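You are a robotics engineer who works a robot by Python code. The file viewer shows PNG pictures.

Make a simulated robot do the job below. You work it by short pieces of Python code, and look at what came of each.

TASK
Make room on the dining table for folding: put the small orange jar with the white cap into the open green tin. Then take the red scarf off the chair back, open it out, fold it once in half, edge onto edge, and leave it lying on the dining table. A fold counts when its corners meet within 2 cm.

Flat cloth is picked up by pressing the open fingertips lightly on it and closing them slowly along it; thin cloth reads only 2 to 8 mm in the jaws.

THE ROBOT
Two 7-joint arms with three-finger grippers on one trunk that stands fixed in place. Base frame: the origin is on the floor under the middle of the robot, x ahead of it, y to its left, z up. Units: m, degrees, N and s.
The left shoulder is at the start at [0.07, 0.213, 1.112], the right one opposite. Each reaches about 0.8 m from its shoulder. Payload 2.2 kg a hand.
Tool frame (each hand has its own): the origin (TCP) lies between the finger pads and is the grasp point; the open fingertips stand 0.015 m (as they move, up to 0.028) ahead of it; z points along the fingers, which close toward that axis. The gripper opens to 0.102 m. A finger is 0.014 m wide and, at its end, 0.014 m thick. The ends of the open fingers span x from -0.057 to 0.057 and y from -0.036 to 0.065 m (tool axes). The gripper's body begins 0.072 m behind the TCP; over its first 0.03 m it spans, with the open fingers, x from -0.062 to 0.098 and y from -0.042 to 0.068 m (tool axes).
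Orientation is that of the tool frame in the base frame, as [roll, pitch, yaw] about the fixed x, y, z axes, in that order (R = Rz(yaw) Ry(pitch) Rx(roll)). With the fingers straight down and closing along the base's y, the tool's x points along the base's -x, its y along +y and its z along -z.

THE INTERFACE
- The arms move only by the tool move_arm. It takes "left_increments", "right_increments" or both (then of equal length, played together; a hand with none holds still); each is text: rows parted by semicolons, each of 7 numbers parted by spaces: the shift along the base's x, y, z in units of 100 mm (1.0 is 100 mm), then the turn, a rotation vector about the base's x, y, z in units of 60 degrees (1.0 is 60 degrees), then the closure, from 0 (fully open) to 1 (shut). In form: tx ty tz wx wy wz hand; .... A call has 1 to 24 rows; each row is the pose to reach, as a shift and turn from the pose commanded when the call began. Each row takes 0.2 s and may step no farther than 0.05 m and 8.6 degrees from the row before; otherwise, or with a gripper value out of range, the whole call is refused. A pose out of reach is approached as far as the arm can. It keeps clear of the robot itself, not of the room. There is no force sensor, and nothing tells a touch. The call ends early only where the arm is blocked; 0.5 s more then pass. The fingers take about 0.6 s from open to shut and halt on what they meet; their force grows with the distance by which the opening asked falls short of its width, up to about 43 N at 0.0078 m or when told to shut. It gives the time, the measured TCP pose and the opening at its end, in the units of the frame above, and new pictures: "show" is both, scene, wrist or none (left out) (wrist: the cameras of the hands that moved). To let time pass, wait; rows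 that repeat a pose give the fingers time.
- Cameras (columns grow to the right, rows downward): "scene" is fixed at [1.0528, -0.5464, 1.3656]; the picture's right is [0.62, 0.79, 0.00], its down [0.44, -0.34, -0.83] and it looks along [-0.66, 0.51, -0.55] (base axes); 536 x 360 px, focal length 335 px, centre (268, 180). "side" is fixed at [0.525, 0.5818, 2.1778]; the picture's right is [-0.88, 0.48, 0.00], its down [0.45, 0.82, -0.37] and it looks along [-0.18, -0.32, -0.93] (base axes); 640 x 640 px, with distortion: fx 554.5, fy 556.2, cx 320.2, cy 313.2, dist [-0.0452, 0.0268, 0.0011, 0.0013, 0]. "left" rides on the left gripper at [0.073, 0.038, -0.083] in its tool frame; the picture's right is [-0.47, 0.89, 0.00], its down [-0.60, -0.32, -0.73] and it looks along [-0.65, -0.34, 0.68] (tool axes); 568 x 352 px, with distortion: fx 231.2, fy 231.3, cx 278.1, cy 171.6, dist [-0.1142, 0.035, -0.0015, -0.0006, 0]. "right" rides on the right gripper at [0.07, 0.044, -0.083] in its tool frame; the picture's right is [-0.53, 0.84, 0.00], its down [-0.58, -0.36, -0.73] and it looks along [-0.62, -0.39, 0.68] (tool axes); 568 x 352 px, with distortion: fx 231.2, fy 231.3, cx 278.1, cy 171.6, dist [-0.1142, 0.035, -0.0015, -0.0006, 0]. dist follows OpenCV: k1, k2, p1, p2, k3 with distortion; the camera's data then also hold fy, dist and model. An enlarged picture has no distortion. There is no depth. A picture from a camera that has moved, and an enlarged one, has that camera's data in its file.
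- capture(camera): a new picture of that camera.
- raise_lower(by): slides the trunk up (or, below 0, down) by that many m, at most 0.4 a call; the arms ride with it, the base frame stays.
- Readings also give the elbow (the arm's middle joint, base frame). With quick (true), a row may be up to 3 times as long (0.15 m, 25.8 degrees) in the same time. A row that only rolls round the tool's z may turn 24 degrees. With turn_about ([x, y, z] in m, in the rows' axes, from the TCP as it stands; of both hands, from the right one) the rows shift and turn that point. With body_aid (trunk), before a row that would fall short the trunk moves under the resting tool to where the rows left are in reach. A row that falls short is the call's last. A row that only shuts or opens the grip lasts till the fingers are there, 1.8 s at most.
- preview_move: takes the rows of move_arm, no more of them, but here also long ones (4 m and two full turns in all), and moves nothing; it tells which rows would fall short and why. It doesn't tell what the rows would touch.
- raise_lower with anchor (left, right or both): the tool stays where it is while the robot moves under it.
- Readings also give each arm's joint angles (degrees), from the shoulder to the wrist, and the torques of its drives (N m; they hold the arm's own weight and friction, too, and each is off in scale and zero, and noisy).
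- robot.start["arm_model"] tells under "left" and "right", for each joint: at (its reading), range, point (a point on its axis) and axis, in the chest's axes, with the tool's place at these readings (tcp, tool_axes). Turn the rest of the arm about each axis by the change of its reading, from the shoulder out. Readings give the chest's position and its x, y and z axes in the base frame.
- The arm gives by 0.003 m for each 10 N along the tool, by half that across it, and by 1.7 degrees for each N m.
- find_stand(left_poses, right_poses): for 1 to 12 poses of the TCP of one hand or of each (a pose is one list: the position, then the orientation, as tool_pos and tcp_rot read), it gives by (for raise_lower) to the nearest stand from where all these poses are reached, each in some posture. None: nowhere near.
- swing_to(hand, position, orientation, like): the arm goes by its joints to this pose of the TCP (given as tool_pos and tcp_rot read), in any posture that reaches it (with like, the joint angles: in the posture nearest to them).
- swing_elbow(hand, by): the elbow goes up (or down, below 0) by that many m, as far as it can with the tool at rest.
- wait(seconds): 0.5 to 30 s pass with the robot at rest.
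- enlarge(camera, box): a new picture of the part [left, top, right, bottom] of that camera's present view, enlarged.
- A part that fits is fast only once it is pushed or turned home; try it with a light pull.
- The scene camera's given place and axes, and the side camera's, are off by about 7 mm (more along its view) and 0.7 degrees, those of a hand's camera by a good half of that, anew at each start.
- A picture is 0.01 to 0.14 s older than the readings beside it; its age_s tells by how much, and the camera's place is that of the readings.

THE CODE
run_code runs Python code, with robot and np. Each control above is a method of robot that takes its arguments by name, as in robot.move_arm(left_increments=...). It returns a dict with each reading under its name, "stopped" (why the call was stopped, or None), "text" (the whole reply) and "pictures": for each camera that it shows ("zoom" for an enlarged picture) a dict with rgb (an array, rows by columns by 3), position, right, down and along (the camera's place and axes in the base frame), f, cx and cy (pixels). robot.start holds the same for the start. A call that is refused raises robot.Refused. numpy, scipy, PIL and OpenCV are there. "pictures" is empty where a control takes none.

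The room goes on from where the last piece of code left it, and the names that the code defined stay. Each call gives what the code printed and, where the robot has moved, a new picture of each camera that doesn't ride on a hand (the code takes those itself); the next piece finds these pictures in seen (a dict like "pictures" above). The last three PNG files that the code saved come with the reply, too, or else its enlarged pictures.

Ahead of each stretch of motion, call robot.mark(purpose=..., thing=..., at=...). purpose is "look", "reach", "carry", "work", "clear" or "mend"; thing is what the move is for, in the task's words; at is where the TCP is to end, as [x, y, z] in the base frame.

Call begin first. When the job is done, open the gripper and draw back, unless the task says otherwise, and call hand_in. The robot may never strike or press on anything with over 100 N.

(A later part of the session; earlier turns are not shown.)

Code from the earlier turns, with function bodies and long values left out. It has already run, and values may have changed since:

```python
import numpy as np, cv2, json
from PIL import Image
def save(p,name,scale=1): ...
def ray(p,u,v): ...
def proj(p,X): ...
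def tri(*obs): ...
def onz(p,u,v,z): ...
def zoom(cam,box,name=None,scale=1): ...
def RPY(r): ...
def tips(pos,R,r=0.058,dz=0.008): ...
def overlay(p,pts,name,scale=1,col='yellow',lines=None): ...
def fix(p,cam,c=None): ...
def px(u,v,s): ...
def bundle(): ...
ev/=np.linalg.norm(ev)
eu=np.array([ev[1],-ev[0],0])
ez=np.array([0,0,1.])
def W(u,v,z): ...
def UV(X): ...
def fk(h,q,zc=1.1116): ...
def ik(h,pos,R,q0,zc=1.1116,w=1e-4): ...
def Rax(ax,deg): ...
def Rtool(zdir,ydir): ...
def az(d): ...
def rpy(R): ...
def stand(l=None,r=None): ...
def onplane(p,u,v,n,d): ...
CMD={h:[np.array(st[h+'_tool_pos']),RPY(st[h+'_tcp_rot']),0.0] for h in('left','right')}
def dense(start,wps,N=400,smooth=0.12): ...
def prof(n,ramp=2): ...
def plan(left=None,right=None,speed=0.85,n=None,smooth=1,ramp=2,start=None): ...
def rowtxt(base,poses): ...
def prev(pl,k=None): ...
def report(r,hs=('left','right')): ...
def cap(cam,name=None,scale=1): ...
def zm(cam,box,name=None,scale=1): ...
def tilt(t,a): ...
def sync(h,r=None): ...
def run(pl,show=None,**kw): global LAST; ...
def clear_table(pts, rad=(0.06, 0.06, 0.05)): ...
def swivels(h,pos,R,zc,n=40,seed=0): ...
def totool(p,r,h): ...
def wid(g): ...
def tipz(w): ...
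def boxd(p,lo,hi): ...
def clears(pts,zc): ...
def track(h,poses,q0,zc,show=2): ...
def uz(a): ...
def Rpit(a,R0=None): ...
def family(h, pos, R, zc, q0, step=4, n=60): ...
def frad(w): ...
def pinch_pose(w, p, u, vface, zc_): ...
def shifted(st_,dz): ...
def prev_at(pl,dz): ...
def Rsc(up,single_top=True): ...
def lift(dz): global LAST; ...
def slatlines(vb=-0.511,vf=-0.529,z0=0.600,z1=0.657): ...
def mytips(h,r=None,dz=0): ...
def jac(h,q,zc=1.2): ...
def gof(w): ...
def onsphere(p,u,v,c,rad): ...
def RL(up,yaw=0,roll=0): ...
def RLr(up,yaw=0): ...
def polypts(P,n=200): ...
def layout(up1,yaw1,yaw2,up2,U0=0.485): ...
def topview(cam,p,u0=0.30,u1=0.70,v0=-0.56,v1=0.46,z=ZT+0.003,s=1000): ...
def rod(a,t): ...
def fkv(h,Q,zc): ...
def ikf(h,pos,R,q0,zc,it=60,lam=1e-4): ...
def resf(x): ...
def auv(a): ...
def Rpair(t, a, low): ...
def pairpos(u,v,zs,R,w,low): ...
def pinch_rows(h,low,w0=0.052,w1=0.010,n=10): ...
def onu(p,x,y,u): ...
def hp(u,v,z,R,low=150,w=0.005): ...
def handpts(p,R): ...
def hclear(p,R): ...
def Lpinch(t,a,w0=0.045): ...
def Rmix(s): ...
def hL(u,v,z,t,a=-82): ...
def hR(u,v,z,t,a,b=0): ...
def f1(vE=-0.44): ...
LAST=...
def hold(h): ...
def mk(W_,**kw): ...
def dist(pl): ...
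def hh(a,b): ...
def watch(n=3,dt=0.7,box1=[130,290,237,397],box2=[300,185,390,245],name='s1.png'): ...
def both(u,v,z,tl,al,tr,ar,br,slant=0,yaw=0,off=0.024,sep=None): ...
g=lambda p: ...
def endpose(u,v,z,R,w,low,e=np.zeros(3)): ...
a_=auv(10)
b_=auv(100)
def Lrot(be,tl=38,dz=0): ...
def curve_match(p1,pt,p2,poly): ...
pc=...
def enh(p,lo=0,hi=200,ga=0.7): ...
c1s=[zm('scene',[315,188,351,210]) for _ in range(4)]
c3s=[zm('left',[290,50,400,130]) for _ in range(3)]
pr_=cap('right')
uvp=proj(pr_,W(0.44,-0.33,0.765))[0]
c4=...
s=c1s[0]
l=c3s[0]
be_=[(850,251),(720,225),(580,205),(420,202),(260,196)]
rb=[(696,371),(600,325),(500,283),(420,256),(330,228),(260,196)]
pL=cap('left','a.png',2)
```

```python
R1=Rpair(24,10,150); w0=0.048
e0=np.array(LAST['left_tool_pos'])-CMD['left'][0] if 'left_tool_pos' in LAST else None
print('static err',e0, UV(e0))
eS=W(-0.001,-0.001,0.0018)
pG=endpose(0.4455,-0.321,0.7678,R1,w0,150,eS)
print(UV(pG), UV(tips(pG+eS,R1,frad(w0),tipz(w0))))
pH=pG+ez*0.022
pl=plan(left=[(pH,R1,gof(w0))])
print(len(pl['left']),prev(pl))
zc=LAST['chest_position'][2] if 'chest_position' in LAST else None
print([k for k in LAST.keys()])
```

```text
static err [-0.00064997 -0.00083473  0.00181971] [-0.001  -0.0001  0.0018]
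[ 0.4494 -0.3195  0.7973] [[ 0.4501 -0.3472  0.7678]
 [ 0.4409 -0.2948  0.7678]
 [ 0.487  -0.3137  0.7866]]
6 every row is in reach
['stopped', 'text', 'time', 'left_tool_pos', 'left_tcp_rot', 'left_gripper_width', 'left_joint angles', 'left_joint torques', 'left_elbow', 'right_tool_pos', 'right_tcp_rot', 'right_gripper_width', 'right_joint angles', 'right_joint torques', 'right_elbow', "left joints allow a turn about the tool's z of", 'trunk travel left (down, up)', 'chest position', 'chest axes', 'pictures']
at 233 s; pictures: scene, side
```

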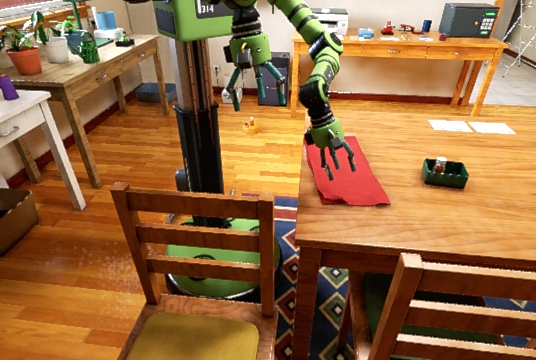

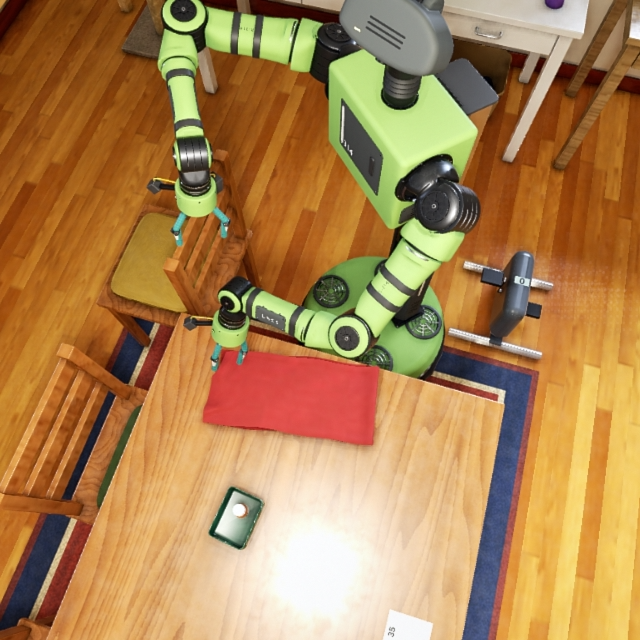

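```python
zc=LAST['chest position'][2]; q0=LAST['left_joint angles']; print(zc,q0)
def innerend(p,R,w): 
    T=tips(p,R,frad(w),tipz(w)); return T[1]
def pose_from_inner(X,R,w):
    T=tips(np.zeros(3),R,frad(w),tipz(w)); return X-T[1]
Xi=innerend(pG,R1,w0)
# closing with inner fixed
cl=[(pose_from_inner(Xi,R1,w),R1,gof(w)) for w in np.linspace(w0,0.010,9)[1:]]
pC=pose_from_inner(Xi,R1,0.005)
print(UV(pC), UV(tips(pC+eS,R1,frad(0.005),tipz(0.005))))
seq=[]
for f in np.linspace(0,1,13)[1:]:
    R=Rax(a_,-80*f)@R1
    X=Xi+ez*0.045*min(1,f*1.3)+ev*0.012*f+eu*0.004*f
    seq.append((pose_from_inner(X,R,0.005),R,1.0))
q=track('left',pl['left']+[(pG,R1,0)]+cl+seq,q0,zc,show=2)
for p,R,g in seq[1::2]: print(UV(p),hclear(p,R), UV(tips(p,R,frad(0.055),tipz(0.055)))[:,2])
print(robot.start['arm_model']['left'])
```

```text
1.3153 [46.2, 17.9, -72.2, 78.1, 23.8, -80.7, -123.7]
[ 0.437  -0.303   0.7919] [[ 0.4437 -0.3109  0.7678]
 [ 0.4409 -0.2948  0.7678]
 [ 0.4551 -0.3006  0.7736]]
1 [ 0.46  -0.309  0.867] [  46.   16.  -72.   75.   24.  -81. -122.] e 0.0 elb [ 0.398 -0.012  1.116] {'chair': 0.228, 'table': 0.254, 'chest': 0.075}
3 [ 0.455 -0.314  0.845] [  45.   10.  -70.   65.   21.  -81. -114.] e 0.0 elb [ 0.375 -0.037  1.11 ] {'chair': 0.197, 'table': 0.233, 'chest': 0.058}
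5 [ 0.45  -0.319  0.824] [  46.    2.  -69.   51.   20.  -80. -106.] e 0.0 elb [ 0.348 -0.067  1.111] {'chair': 0.167, 'table': 0.211, 'chest': 0.04}
7 [ 0.449 -0.32   0.797] [  46.   -3.  -69.   38.   20.  -73. -105.] e 0.0 elb [ 0.327 -0.085  1.114] {'chair': 0.15, 'table': 0.185, 'chest': 0.027}
9 [ 0.446 -0.316  0.797] [  45.   -2.  -69.   41.   19.  -74. -105.] e 0.0 elb [ 0.33  -0.079  1.11 ] {'chair': 0.152, 'table': 0.185, 'chest': 0.029}
11 [ 0.444 -0.312  0.796] [  44.   -1.  -69.   43.   19.  -75. -104.] e 0.0 elb [ 0.332 -0.074  1.107] {'chair': 0.153, 'table': 0.184, 'chest': 0.031}
13 [ 0.441 -0.309  0.795] [  44.   -0.  -69.   45.   19.  -76. -103.] e 0.0 elb [ 0.334 -0.069  1.104] {'chair': 0.155, 'table': 0.183, 'chest': 0.032}
15 [ 0.438 -0.305  0.793] [  43.    1.  -69.   47.   19.  -76. -103.] e 0.0 elb [ 0.335 -0.065  1.101] {'chair': 0.157, 'table': 0.181, 'chest': 0.033}
17 [ 0.437 -0.295  0.803] [ 36.  13. -69.  69.  11. -74. -92.] e 0.0 elb [ 0.361 -0.     1.08 ] {'chair': 0.206, 'table': 0.186, 'chest': 0.06}
19 [ 0.436 -0.287  0.812] [ 30.  21. -68.  82.   1. -66. -82.] e 0.0 elb [0.369 0.05  1.069] {'chair': 0.249, 'table': 0.18, 'chest': 0.078}
21 [ 0.436 -0.279  0.82 ] [ 24.  26. -67.  88. -13. -56. -70.] e 0.0 elb [0.364 0.092 1.061] {'chair': 0.288, 'table': 0.164, 'chest': 0.092}
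23 [ 0.436 -0.271  0.827] [ 16.  28. -63.  88. -32. -45. -54.] e 0.0 elb [0.349 0.124 1.052] {'chair': 0.321, 'table': 0.139, 'chest': 0.099}
25 [ 0.435 -0.265  0.829] [ 11.  28. -60.  83. -61. -38. -27.] e 0.0 elb [0.33  0.14  1.044] {'chair': 0.347, 'table': 0.103, 'chest': 0.098}
27 [ 0.435 -0.259  0.824] [ 13.  26. -68.  70. -88. -46.   8.] e 0.0 elb [0.328 0.125 1.042] {'chair': 0.365, 'table': 0.057, 'chest': 0.091}
[ 0.4366 -0.2948  0.8029] (np.float64(0.167), np.float64(0.086)) [0.7792 0.7655 0.7927]
[ 0.4362 -0.2866  0.8123] (np.float64(0.187), np.float64(0.085)) [0.7976 0.771  0.803 ]
[ 0.4358 -0.2787  0.8204] (np.float64(0.208), np.float64(0.079)) [0.8154 0.7773 0.8124]
[ 0.4355 -0.2712  0.8271] (np.float64(0.229), np.float64(0.069)) [0.8321 0.7846 0.8208]
[ 0.4354 -0.2646  0.8288] (np.float64(0.25), np.float64(0.053)) [0.8436 0.7892 0.8247]
[ 0.4354 -0.2591  0.8236] (np.float64(0.269), np.float64(0.031)) [0.8473 0.789  0.8218]
{'at': [117.28, 50.11, -87.94, 80.88, -75.3, 115.16, -145.54], 'range': [[-66.0, 170.0], [-23.0, 147.0], [-147.0, 147.0], [2.0, 144.0], [-164.0, 164.0], [-115.0, 115.0], [-172.0, 172.0]], 'point': [[0.07, 0.1462, 0.0], [0.07, 0.2133, 0.0], [0.1216, 0.2827, 0.0266], [0.261, 0.4263, 0.0997], [0.3407, 0.4054, 0.1441], [0.4821, 0.3087, 0.2246], [0.4821, 0.3086, 0.1696]], 'axis': [[0.0, -1.0, 0.0], [-0.4583, 0.0, 0.8888], [-0.57, -0.7673, -0.2939], [0.4825, -0.023, -0.8756], [-0.747, 0.5112, -0.4251], [0.5648, 0.8252, -0.0002], [0.0002, 0.0002, 1.0]], 'slides': [False, False, False, False, False, False, False], 'tcp': [0.4821, 0.3086, 0.0111], 'tool_axes': [[-1.0, -0.0012, 0.0002], [-0.0012, 1.0, -0.0002], [-0.0002, -0.0002, -1.0]]}
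at 233 s; pictures: none, as the robot has not moved
```

```python
print(prev({'left':pl['left']+[(pG,R1,gof(w0))]+cl[1::3]+seq}))
pH=pG+ez*0.016
pl=plan(left=[(pH,R1,gof(w0))],speed=0.7)
t=prev(pl); print(len(pl['left']),t)
if 'every row' in t:
    robot.mark(purpose='mend',thing='red scarf (rolled-under near corner)',at=[float(x) for x in pG])
    r=run(pl)
    print(UV(mytips('left')), UV(np.array(LAST['left_tool_pos'])-CMD['left'][0]))
    pL=cap('left','a.png',2)
    z1=zm('scene',[303,165,363,210],'b.png',1)
    z2=zm('side',[190,320,280,410],'c.png',1)
```

```text
every row is in reach
7 every row is in reach
left uvz [ 0.4489 -0.3209  0.8168] err mm [ 0.6 -1.3  3.5] deg 0.3 w 0.0478 q [45.8, -0.6, -68.2, 44.9, 19.5, -77.7, -104.7] elbow [ 0.3358 -0.077   1.1123] tq [14.15, -2.73, 2.84, 3.04, -0.63, -0.07, 0.11]
t 235.1 chest [0.001, 0.0006, 1.3154] stopped None
[[ 0.4509 -0.3475  0.7856]
 [ 0.4416 -0.2952  0.7855]
 [ 0.4875 -0.314   0.8045]] [-0.0005 -0.0014  0.0035]
at 235 s; pictures: scene, side, a.png, b.png, c.png
```

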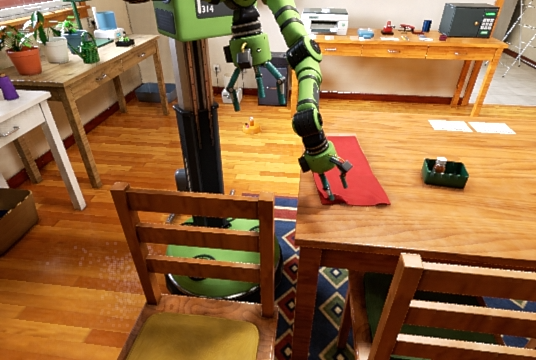

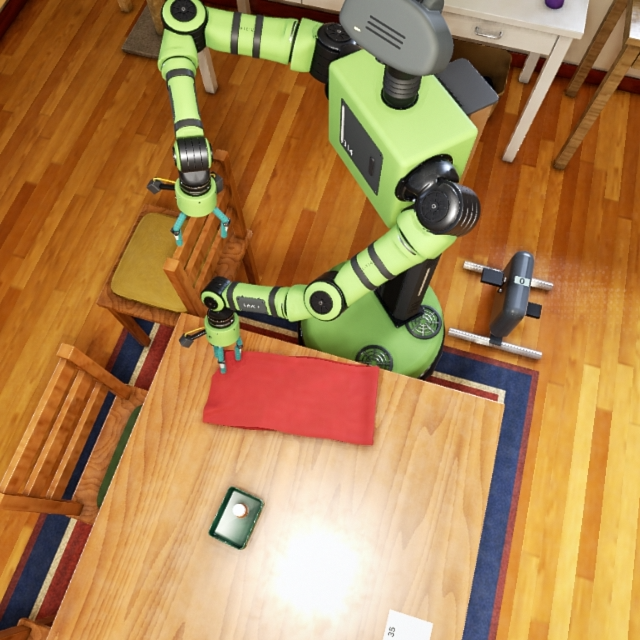

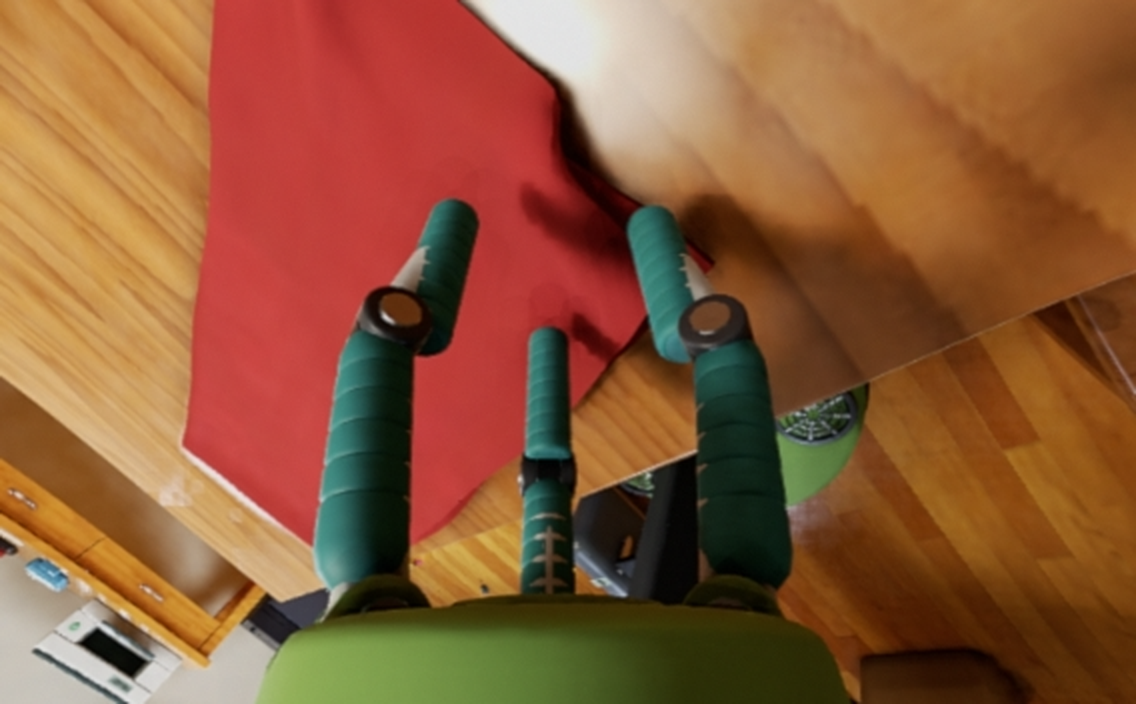

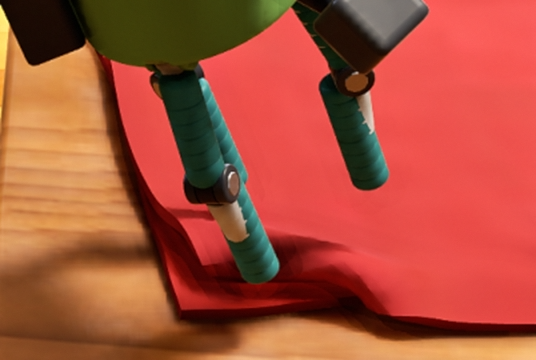

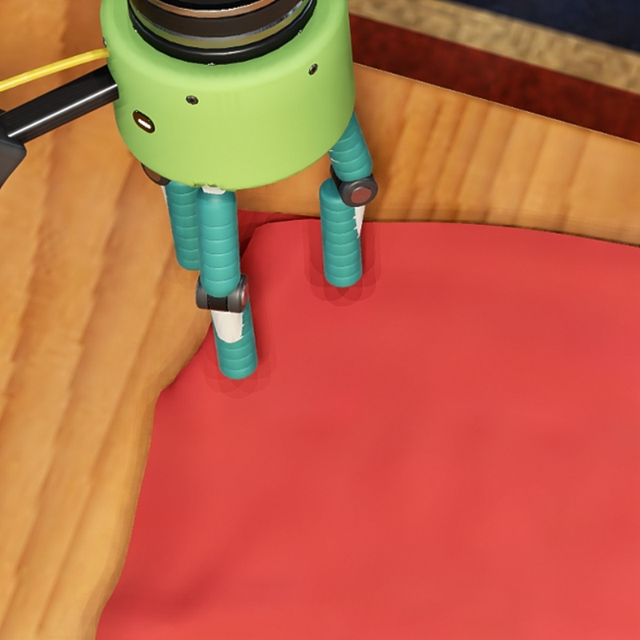

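```python
p,R,g=CMD['left']
pl={'left':[(p-ez*d,R,g) for d in (0.007,0.013,0.0172)]}
r=run(pl)
print(UV(mytips('left')), UV(np.array(LAST['left_tool_pos'])-CMD['left'][0]))
pL=cap('left','a.png',2)
z1=zm('scene',[303,170,357,210],'b.png',1)
z2=zm('side',[195,330,265,400],'c.png',1)
```

```text
left uvz [ 0.4477 -0.3185  0.7976] err mm [-1.9 -0.5  1.5] deg 0.3 w 0.0478 q [45.5, -3.2, -68.5, 38.3, 19.0, -73.2, -105.2] elbow [ 0.3261 -0.0858  1.1134] tq [12.71, -3.43, 2.08, 1.51, -0.32, 0.33, 0.12]
t 236.0 chest [-0.001, -0.0009, 1.3151] stopped None
[[ 0.4496 -0.3452  0.7664]
 [ 0.4403 -0.2929  0.7663]
 [ 0.4863 -0.3117  0.7853]] [-0.0017  0.001   0.0015]
at 236 s; pictures: scene, side, a.png, b.png, c.png
```

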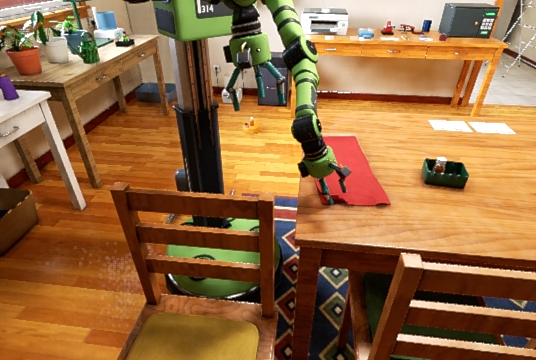

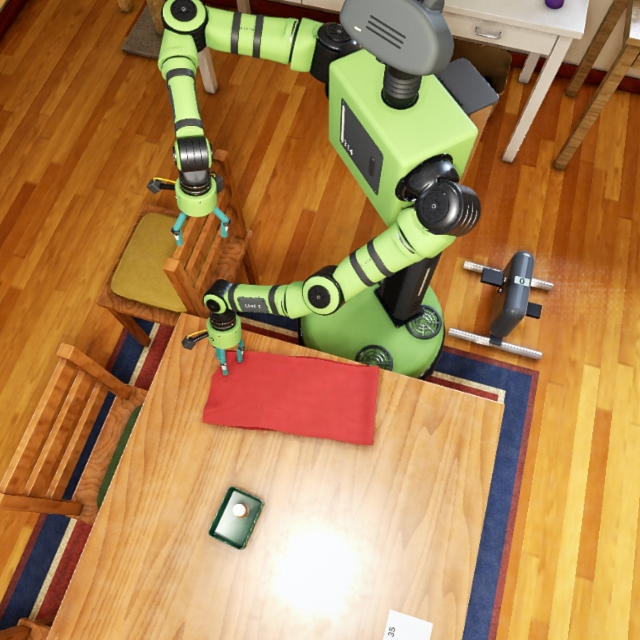

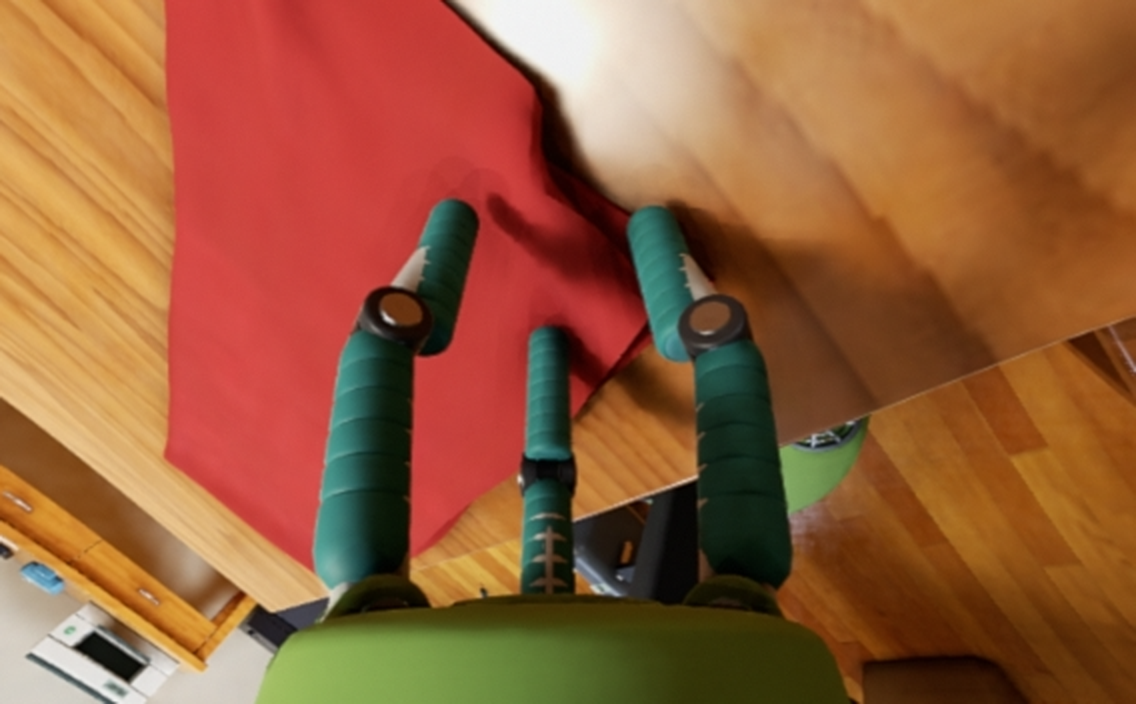

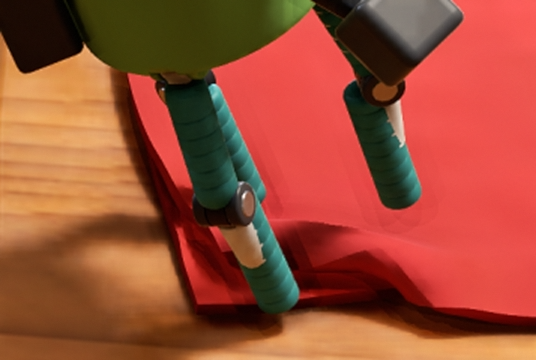

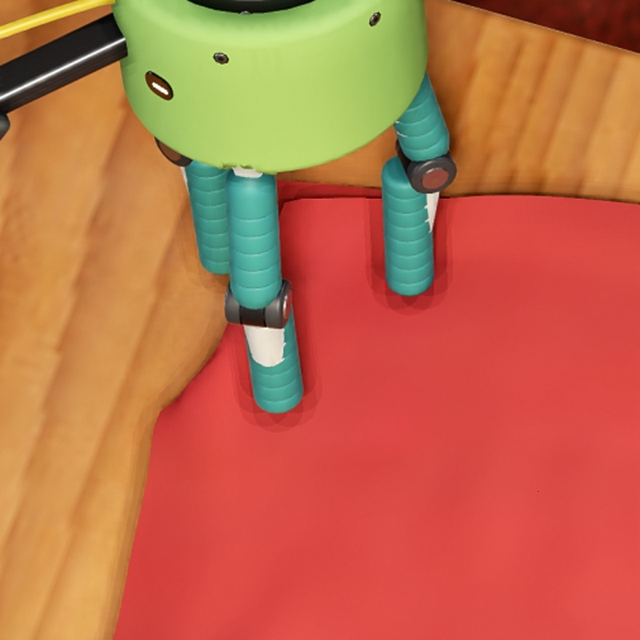

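```python
p,R,g=CMD['left']
Xi=innerend(p,R,w0)
R2=Rax(a_,-1.5)@R
ws=[0.044,0.040,0.036,0.032]
rows=[(pose_from_inner(Xi+ez*0.0008,R2,w),R2,gof(w)) for w in ws]
r=run({'left':rows})
print(UV(mytips('left')), UV(np.array(LAST['left_tool_pos'])-CMD['left'][0]))
pL=cap('left','a.png',2)
z1=zm('scene',[303,170,357,210],'b.png',1)
z2=zm('side',[195,330,265,400],'c.png',1)
```

```text
left uvz [ 0.4426 -0.3125  0.7975] err mm [-1.2 -1.1  1.2] deg 0.4 w 0.0315 q [43.4, 0.5, -68.9, 46.4, 17.9, -75.4, -102.6] elbow [ 0.3331 -0.0662  1.1052] tq [12.67, -2.57, 2.31, 2.31, -0.39, -0.09, 0.17]
t 237.2 chest [-0.0005, -0.0007, 1.315] stopped None
[[ 0.4473 -0.3324  0.7679]
 [ 0.4406 -0.2939  0.7668]
 [ 0.4743 -0.3075  0.7813]] [-0.0016  0.0001  0.0012]
at 237 s; pictures: scene, side, a.png, b.png, c.png
```

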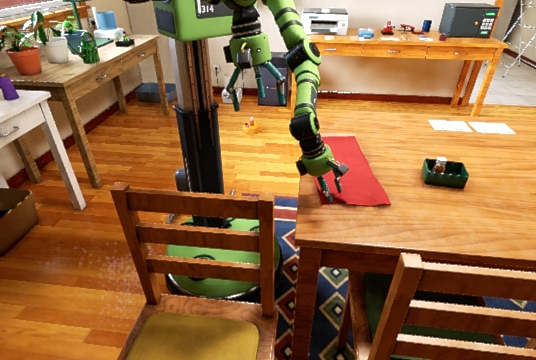

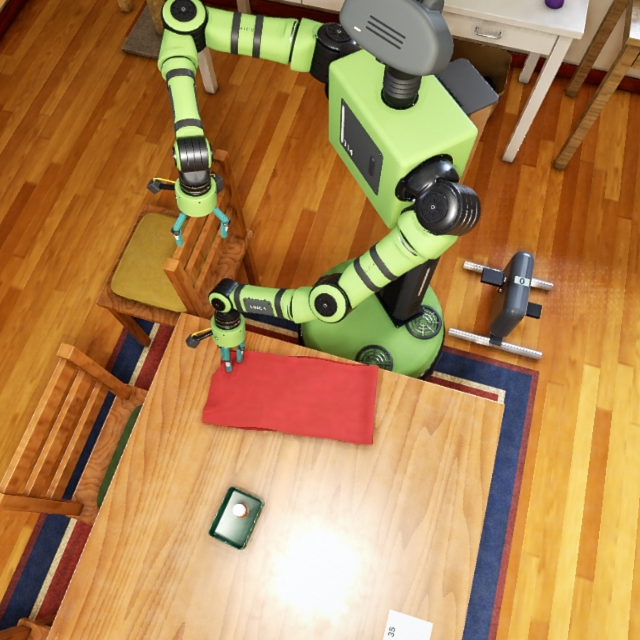

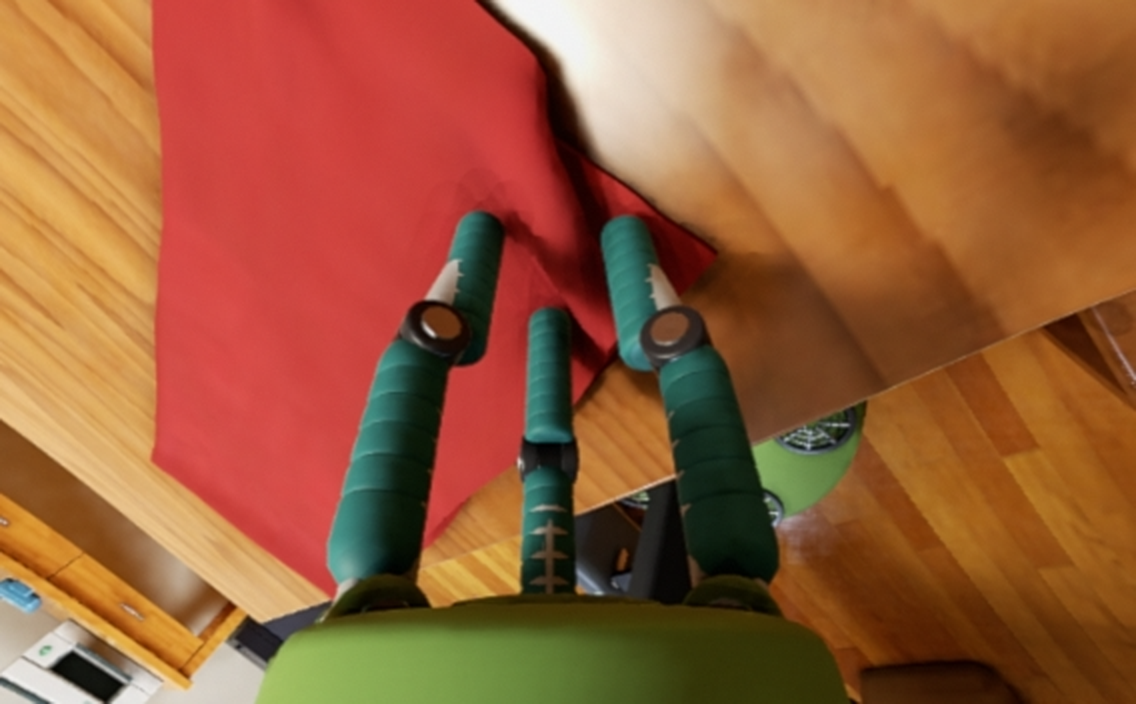

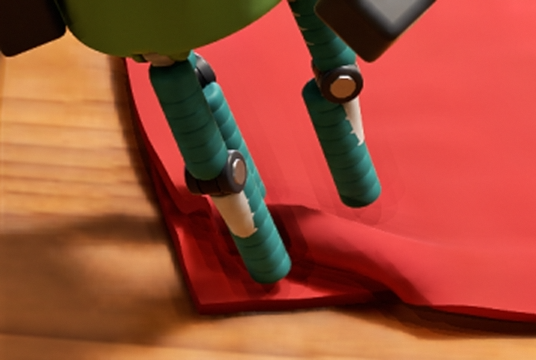

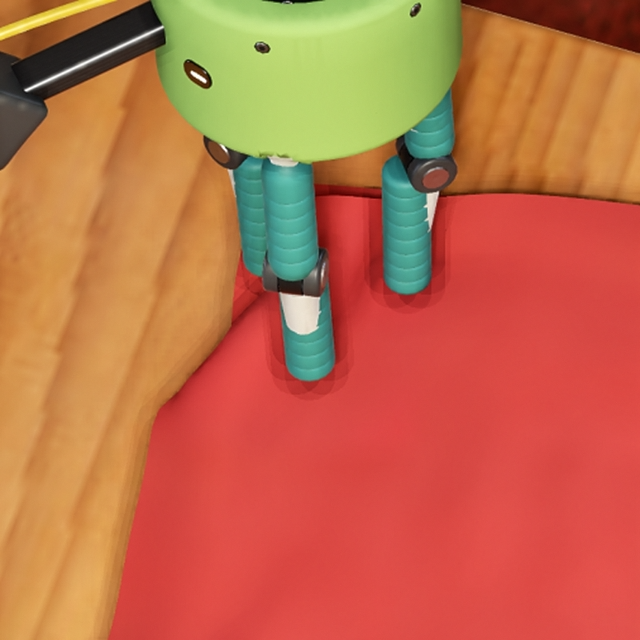

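```python
ws=[0.028,0.024,0.020,0.016,0.012]
rows=[(pose_from_inner(Xi+ez*0.0012,R2,w),R2,gof(w)) for w in ws]
pe=pose_from_inner(Xi+ez*0.0014,R2,0.006)
rows+=[(pe,R2,0.92),(pe,R2,0.96),(pe,R2,1.0),(pe,R2,1.0)]
r=run({'left':rows})
print(UV(mytips('left')), UV(np.array(LAST['left_tool_pos'])-CMD['left'][0]))
pL=cap('left','a.png',2)
z1=zm('scene',[303,170,357,210],'b.png',1)
z2=zm('side',[195,330,265,400],'c.png',1)
```

```text
left uvz [ 0.4341 -0.3041  0.7959] err mm [-1.2 -3.2  3.3] deg 0.4 w 0.006 q [41.7, 2.5, -69.3, 50.9, 17.2, -77.1, -101.1] elbow [ 0.3379 -0.0531  1.1001] tq [13.59, -2.84, 2.96, 2.44, -0.45, 0.03, 0.12]
t 244.5 chest [-0.0006, -0.0007, 1.315] stopped None
[[ 0.4419 -0.3122  0.77  ]
 [ 0.439  -0.2952  0.7696]
 [ 0.4539 -0.3012  0.776 ]] [-0.0031 -0.0014  0.0033]
at 245 s; pictures: scene, side, a.png, b.png, c.png
```

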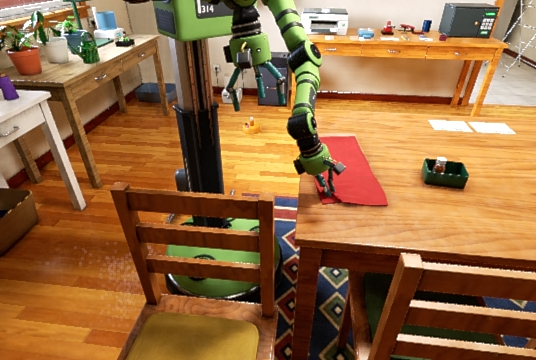

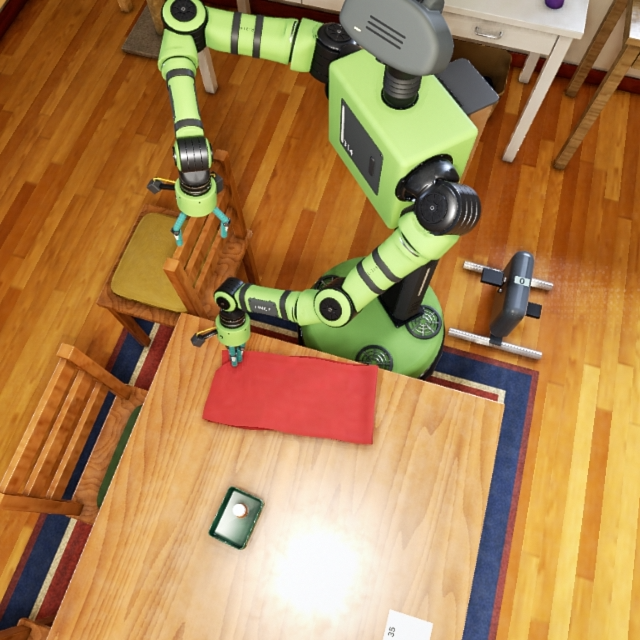

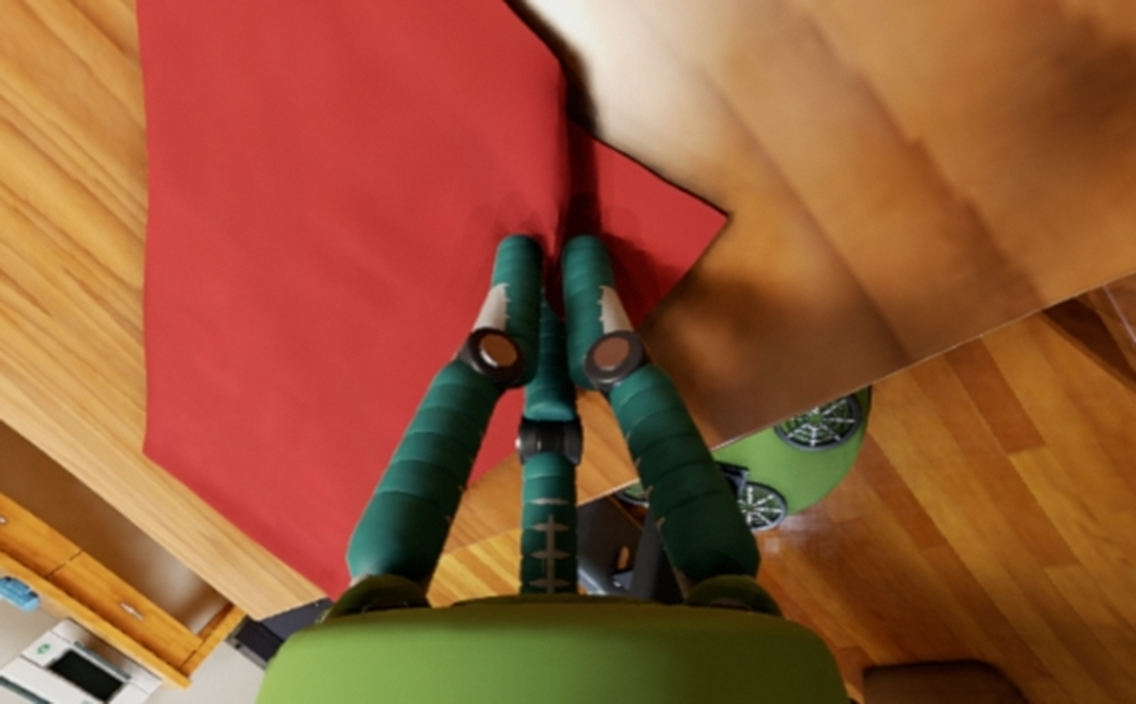

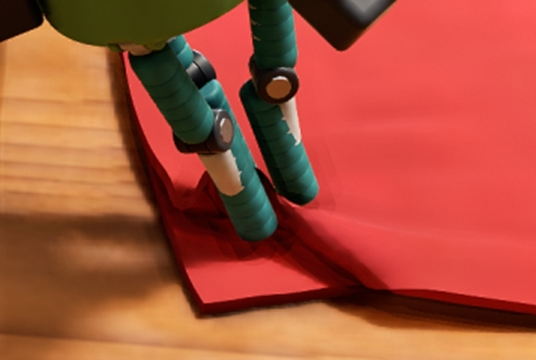

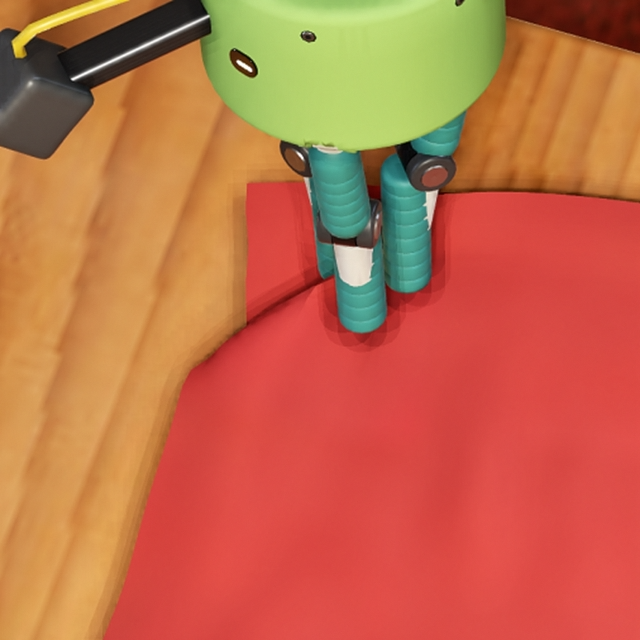

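```python
z1=zm('scene',[310,160,400,220],'a.png',2)
z2=zm('side',[190,335,290,435],'b.png',1)
z3=zm('scene',[362,185,398,212],'c.png',2)
```

```text
at 245 s; pictures: a.png, b.png, c.png
```

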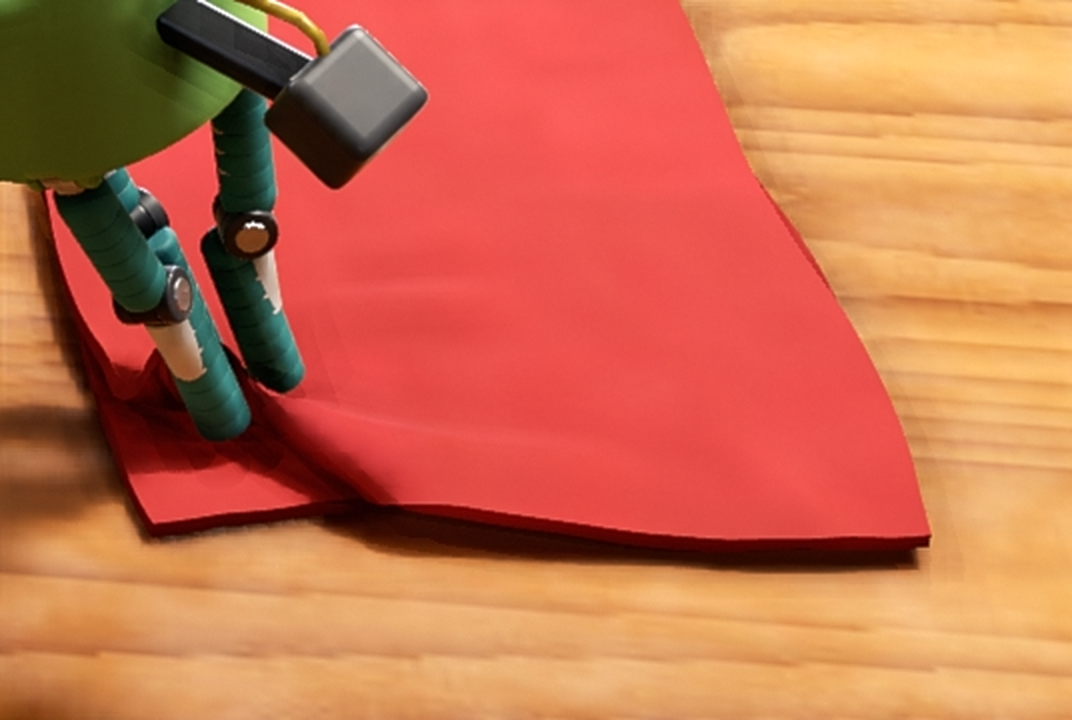

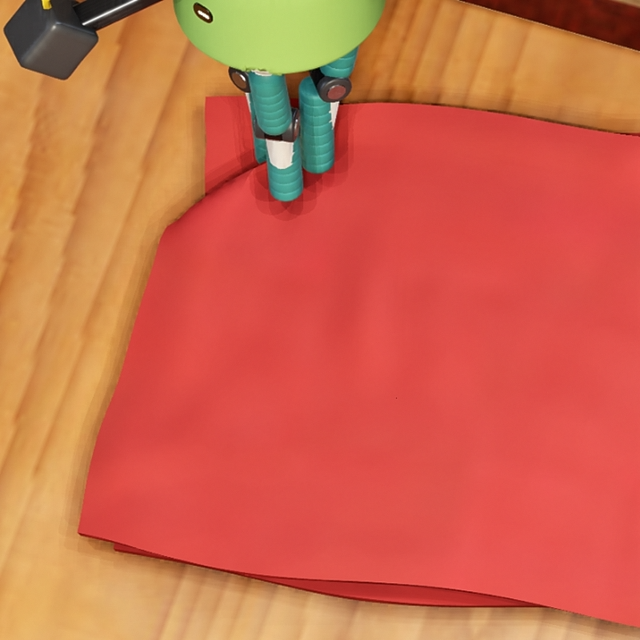

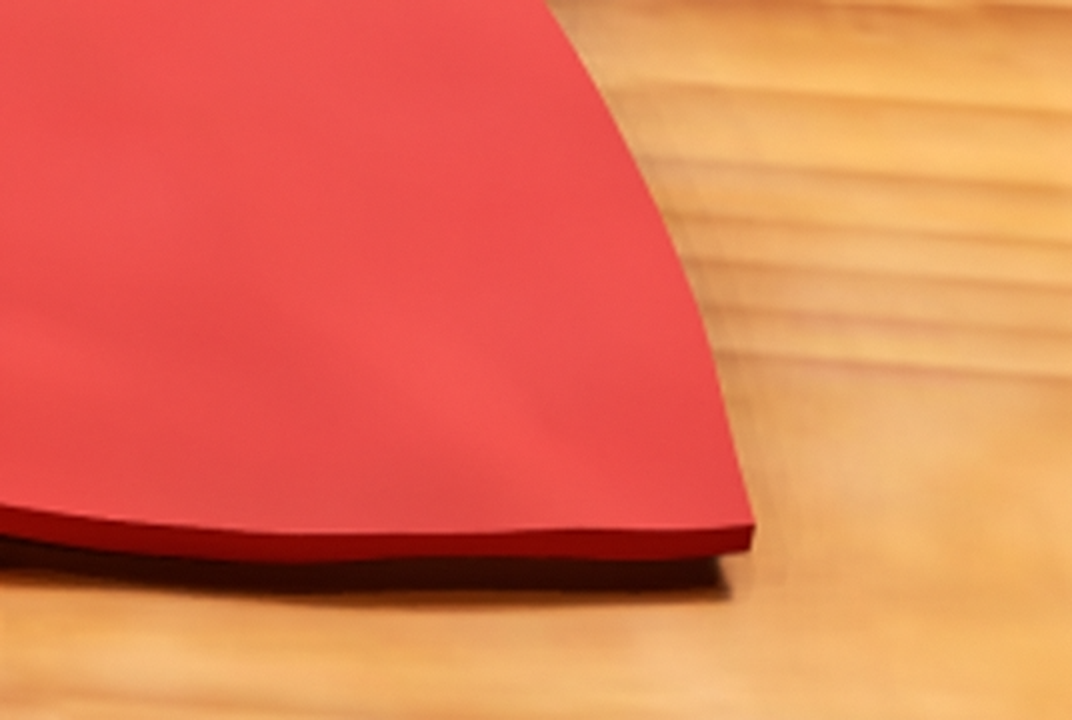

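```python
zf=zm('side',[196,405,226,435],'a.png',1)
zf2=zm('side',[190,335,290,435])
T=UV(onz(zf2,79,534,0.767)); F=UV(onz(zf2,114,550,0.763)); N=UV(onz(zf2,205,96,0.763))
print('top far',T,'bottom far',F,'gap',np.linalg.norm((T-F)[:2]),'N',N)
print('scene top far',UV(onz(z1,*px(929,536,2),0.766)),'N',UV(onz(z1,*px(150,524,2),0.763)))
print('edge crossing',UV(onz(zf2,205,197,0.767)),UV(onz(zf2,165,230,0.767)))
for xy in [(150,280),(130,345),(100,430),(90,480)]: print(UV(onz(zf2,*xy,0.766)))
```

```text
top far [ 0.6117 -0.3319  0.767 ] bottom far [ 0.6133 -0.3172  0.763 ] gap 0.014786818454285543 N [ 0.4242 -0.3489  0.763 ]
scene top far [ 0.6105 -0.333   0.766 ] N [ 0.4232 -0.3487  0.763 ]
edge crossing [ 0.4663 -0.3324  0.767 ] [ 0.4843 -0.3433  0.767 ]
[ 0.5058 -0.3419  0.766 ]
[ 0.5336 -0.3402  0.766 ]
[ 0.5699 -0.3392  0.766 ]
[ 0.5901 -0.3357  0.766 ]
at 245 s; pictures: a.png
```

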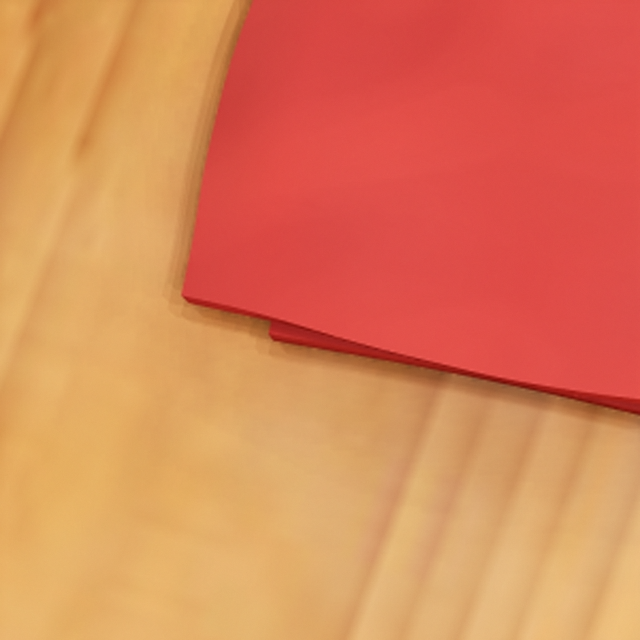

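```python
pR=cap('right')
c=proj(pR,W(0.435,-0.31,0.775))[0]; print(c, UV(pR['position']))
try:
    zr=zm('right',[c[0]-40,c[1]-28,c[0]+40,c[1]+28],'a.png',2)
except Exception as e: print(e); save(pR,'a.png',2)
zs=[zm('scene',[314,178,350,206]) for i in range(4)]
Image.fromarray(enh(zs,0,255,0.8)).resize((1072,720),Image.LANCZOS).save('b.png')
zl=zm('left',[230,60,380,200],'c.png',2)
```

```text
[210.73945166  85.60523818] [ 0.2325 -0.4867  1.1876]
at 245 s; pictures: a.png, b.png, c.png
```

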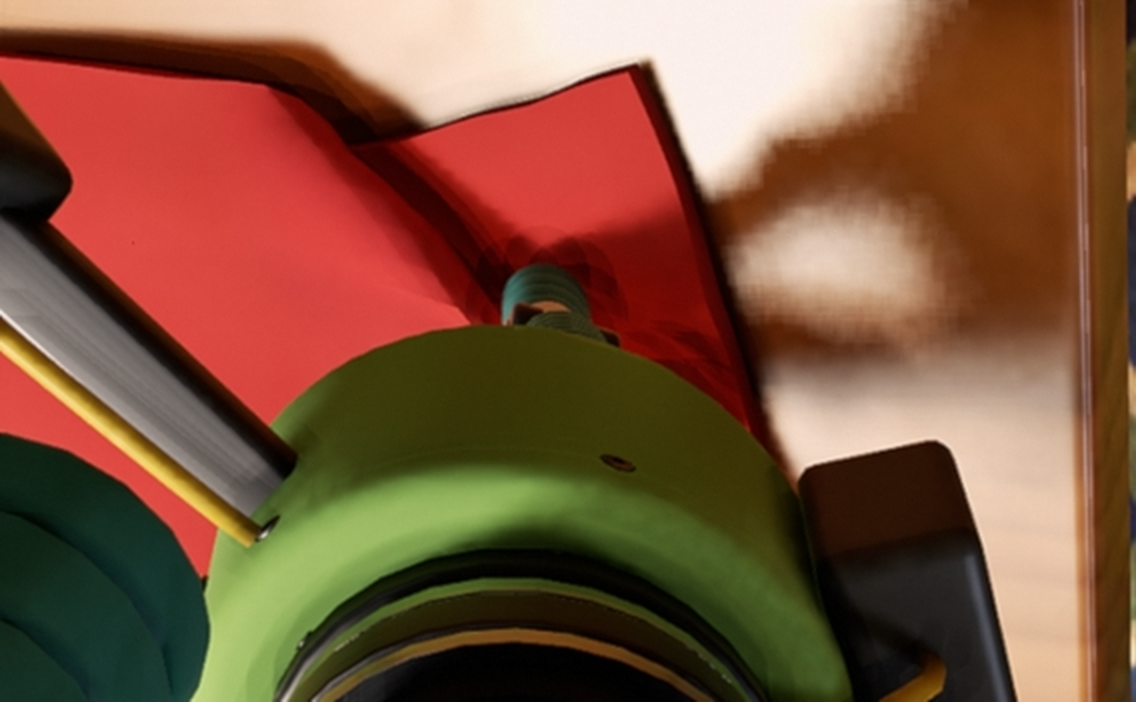

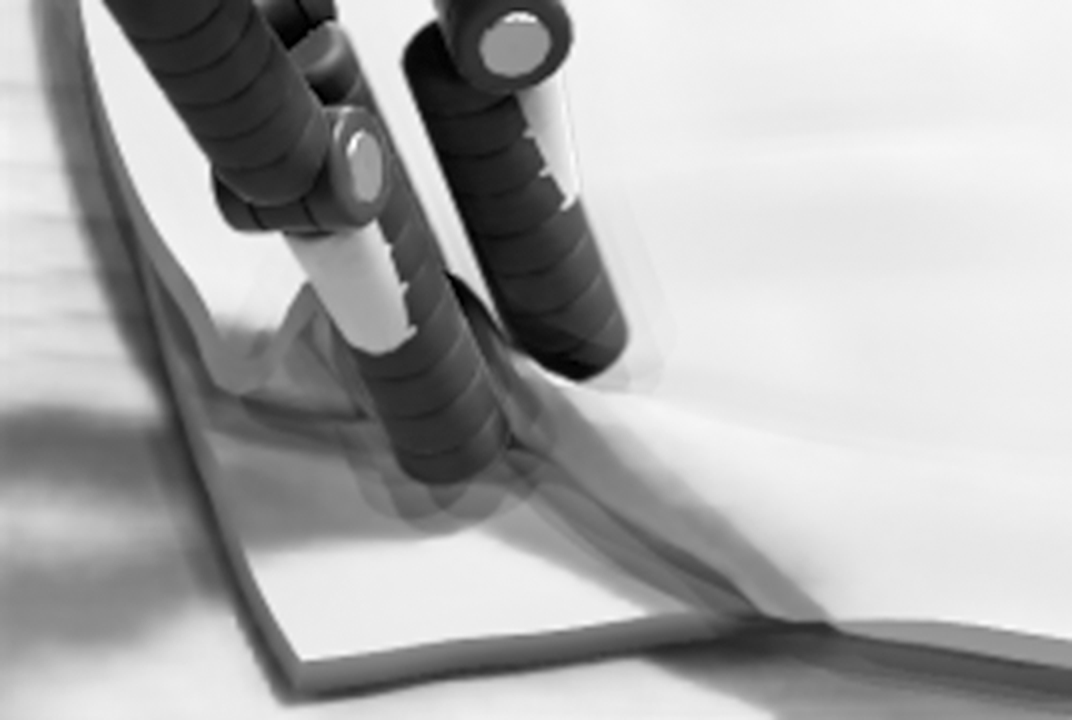

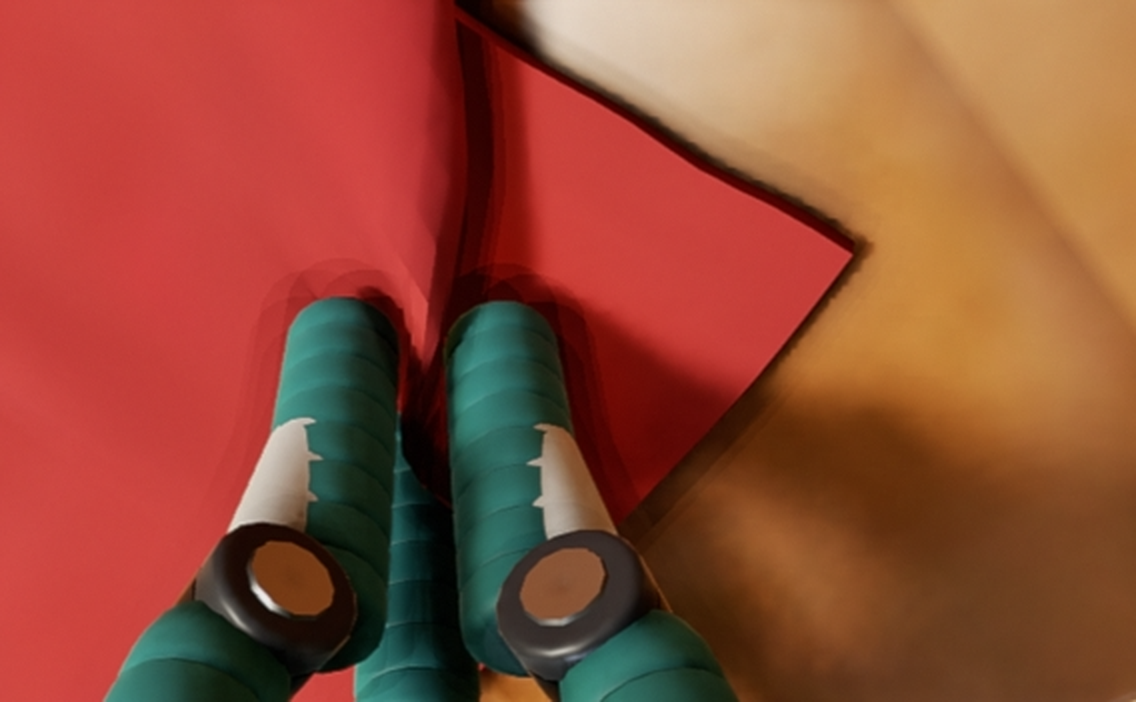

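```python
p,R,g=CMD['left']; err=np.array(LAST['left_tool_pos'])-p
wc=0.006
Ti=tips(p,R,frad(wc),tipz(wc))[1]
rim=Ti+b_*0.007
def turnpose(f,h=0.034,du=0.010,dv=0.008,ang=-80):
    Q=Rax(a_,ang*f)
    s=min(1,f*1.15)
    return (rim+Q@(p-rim)+ez*h*s+eu*du*s+ev*dv*s, Q@R, 1.0)
Tf=W(0.6117,-0.3319,0.767)
for f in np.linspace(0,1,6):
    pp,RR,_=turnpose(f); T=tips(pp+err,RR,frad(wc),tipz(wc)); e=(T[0]+T[2])/2
    print(round(f,1),UV(pp),'inner',UV(T[1]),'edge',UV(e),'d far',round(np.linalg.norm(e-Tf),4),hclear(pp+err,RR),'z axis',UV(RR[:,2]).round(2))
seq=[turnpose(f) for f in np.linspace(0,1,13)[1:]]
print(prev({'left':seq}))
q=track('left',seq,LAST['left_joint angles'],zc,show=3)
```

```text
0.0 [ 0.4372 -0.3027  0.7926] inner [ 0.4388 -0.2952  0.7695] edge [ 0.4478 -0.3067  0.7729] d far 0.166 (np.float64(0.138), np.float64(0.083)) z axis [ 0.4   0.05 -0.91]
0.2 [ 0.4381 -0.2931  0.8035] inner [ 0.4411 -0.2931  0.7793] edge [ 0.4498 -0.3031  0.7861] d far 0.1655 (np.float64(0.171), np.float64(0.088)) z axis [ 0.45 -0.2  -0.87]
0.4 [ 0.4389 -0.283   0.8121] inner [ 0.4432 -0.2904  0.7889] edge [ 0.4516 -0.2982  0.7986] d far 0.1667 (np.float64(0.196), np.float64(0.082)) z axis [ 0.49 -0.43 -0.76]
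0.6 [ 0.4398 -0.273   0.8184] inner [ 0.4453 -0.2874  0.7982] edge [ 0.4531 -0.2922  0.81  ] d far 0.1691 (np.float64(0.223), np.float64(0.068)) z axis [ 0.52 -0.61 -0.59]
0.8 [ 0.4408 -0.2637  0.8225] inner [ 0.4473 -0.2839  0.8071] edge [ 0.4545 -0.2853  0.8202] d far 0.1723 (np.float64(0.249), np.float64(0.052)) z axis [ 0.54 -0.75 -0.38]
1.0 [ 0.4405 -0.2569  0.8195] inner [ 0.4478 -0.2815  0.8104] edge [ 0.4544 -0.2792  0.8237] d far 0.1753 (np.float64(0.272), np.float64(0.028)) z axis [ 0.56 -0.82 -0.14]
every row is in reach
1 [ 0.438 -0.299  0.797] [ 39.   9. -69.  62.  14. -75. -96.] e 0.0 elb [ 0.352 -0.023  1.085] {'chair': 0.187, 'table': 0.183, 'chest': 0.05}
4 [ 0.439 -0.286  0.81 ] [ 29.  21. -68.  81.  -0. -64. -81.] e 0.0 elb [0.367 0.054 1.067] {'chair': 0.253, 'table': 0.175, 'chest': 0.079}
7 [ 0.44  -0.274  0.818] [ 19.  27. -64.  87. -24. -48. -61.] e 0.0 elb [0.354 0.112 1.054] {'chair': 0.309, 'table': 0.143, 'chest': 0.096}
10 [ 0.441 -0.262  0.823] [ 10.  27. -60.  80. -67. -37. -21.] e 0.0 elb [0.328 0.139 1.043] {'chair': 0.352, 'table': 0.091, 'chest': 0.096}
12 [ 0.44  -0.257  0.82 ] [ 13.  25. -68.  67. -92. -47.  13.] e 0.0 elb [0.327 0.121 1.041] {'chair': 0.369, 'table': 0.046, 'chest': 0.089}
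at 245 s; pictures: scene, side
```

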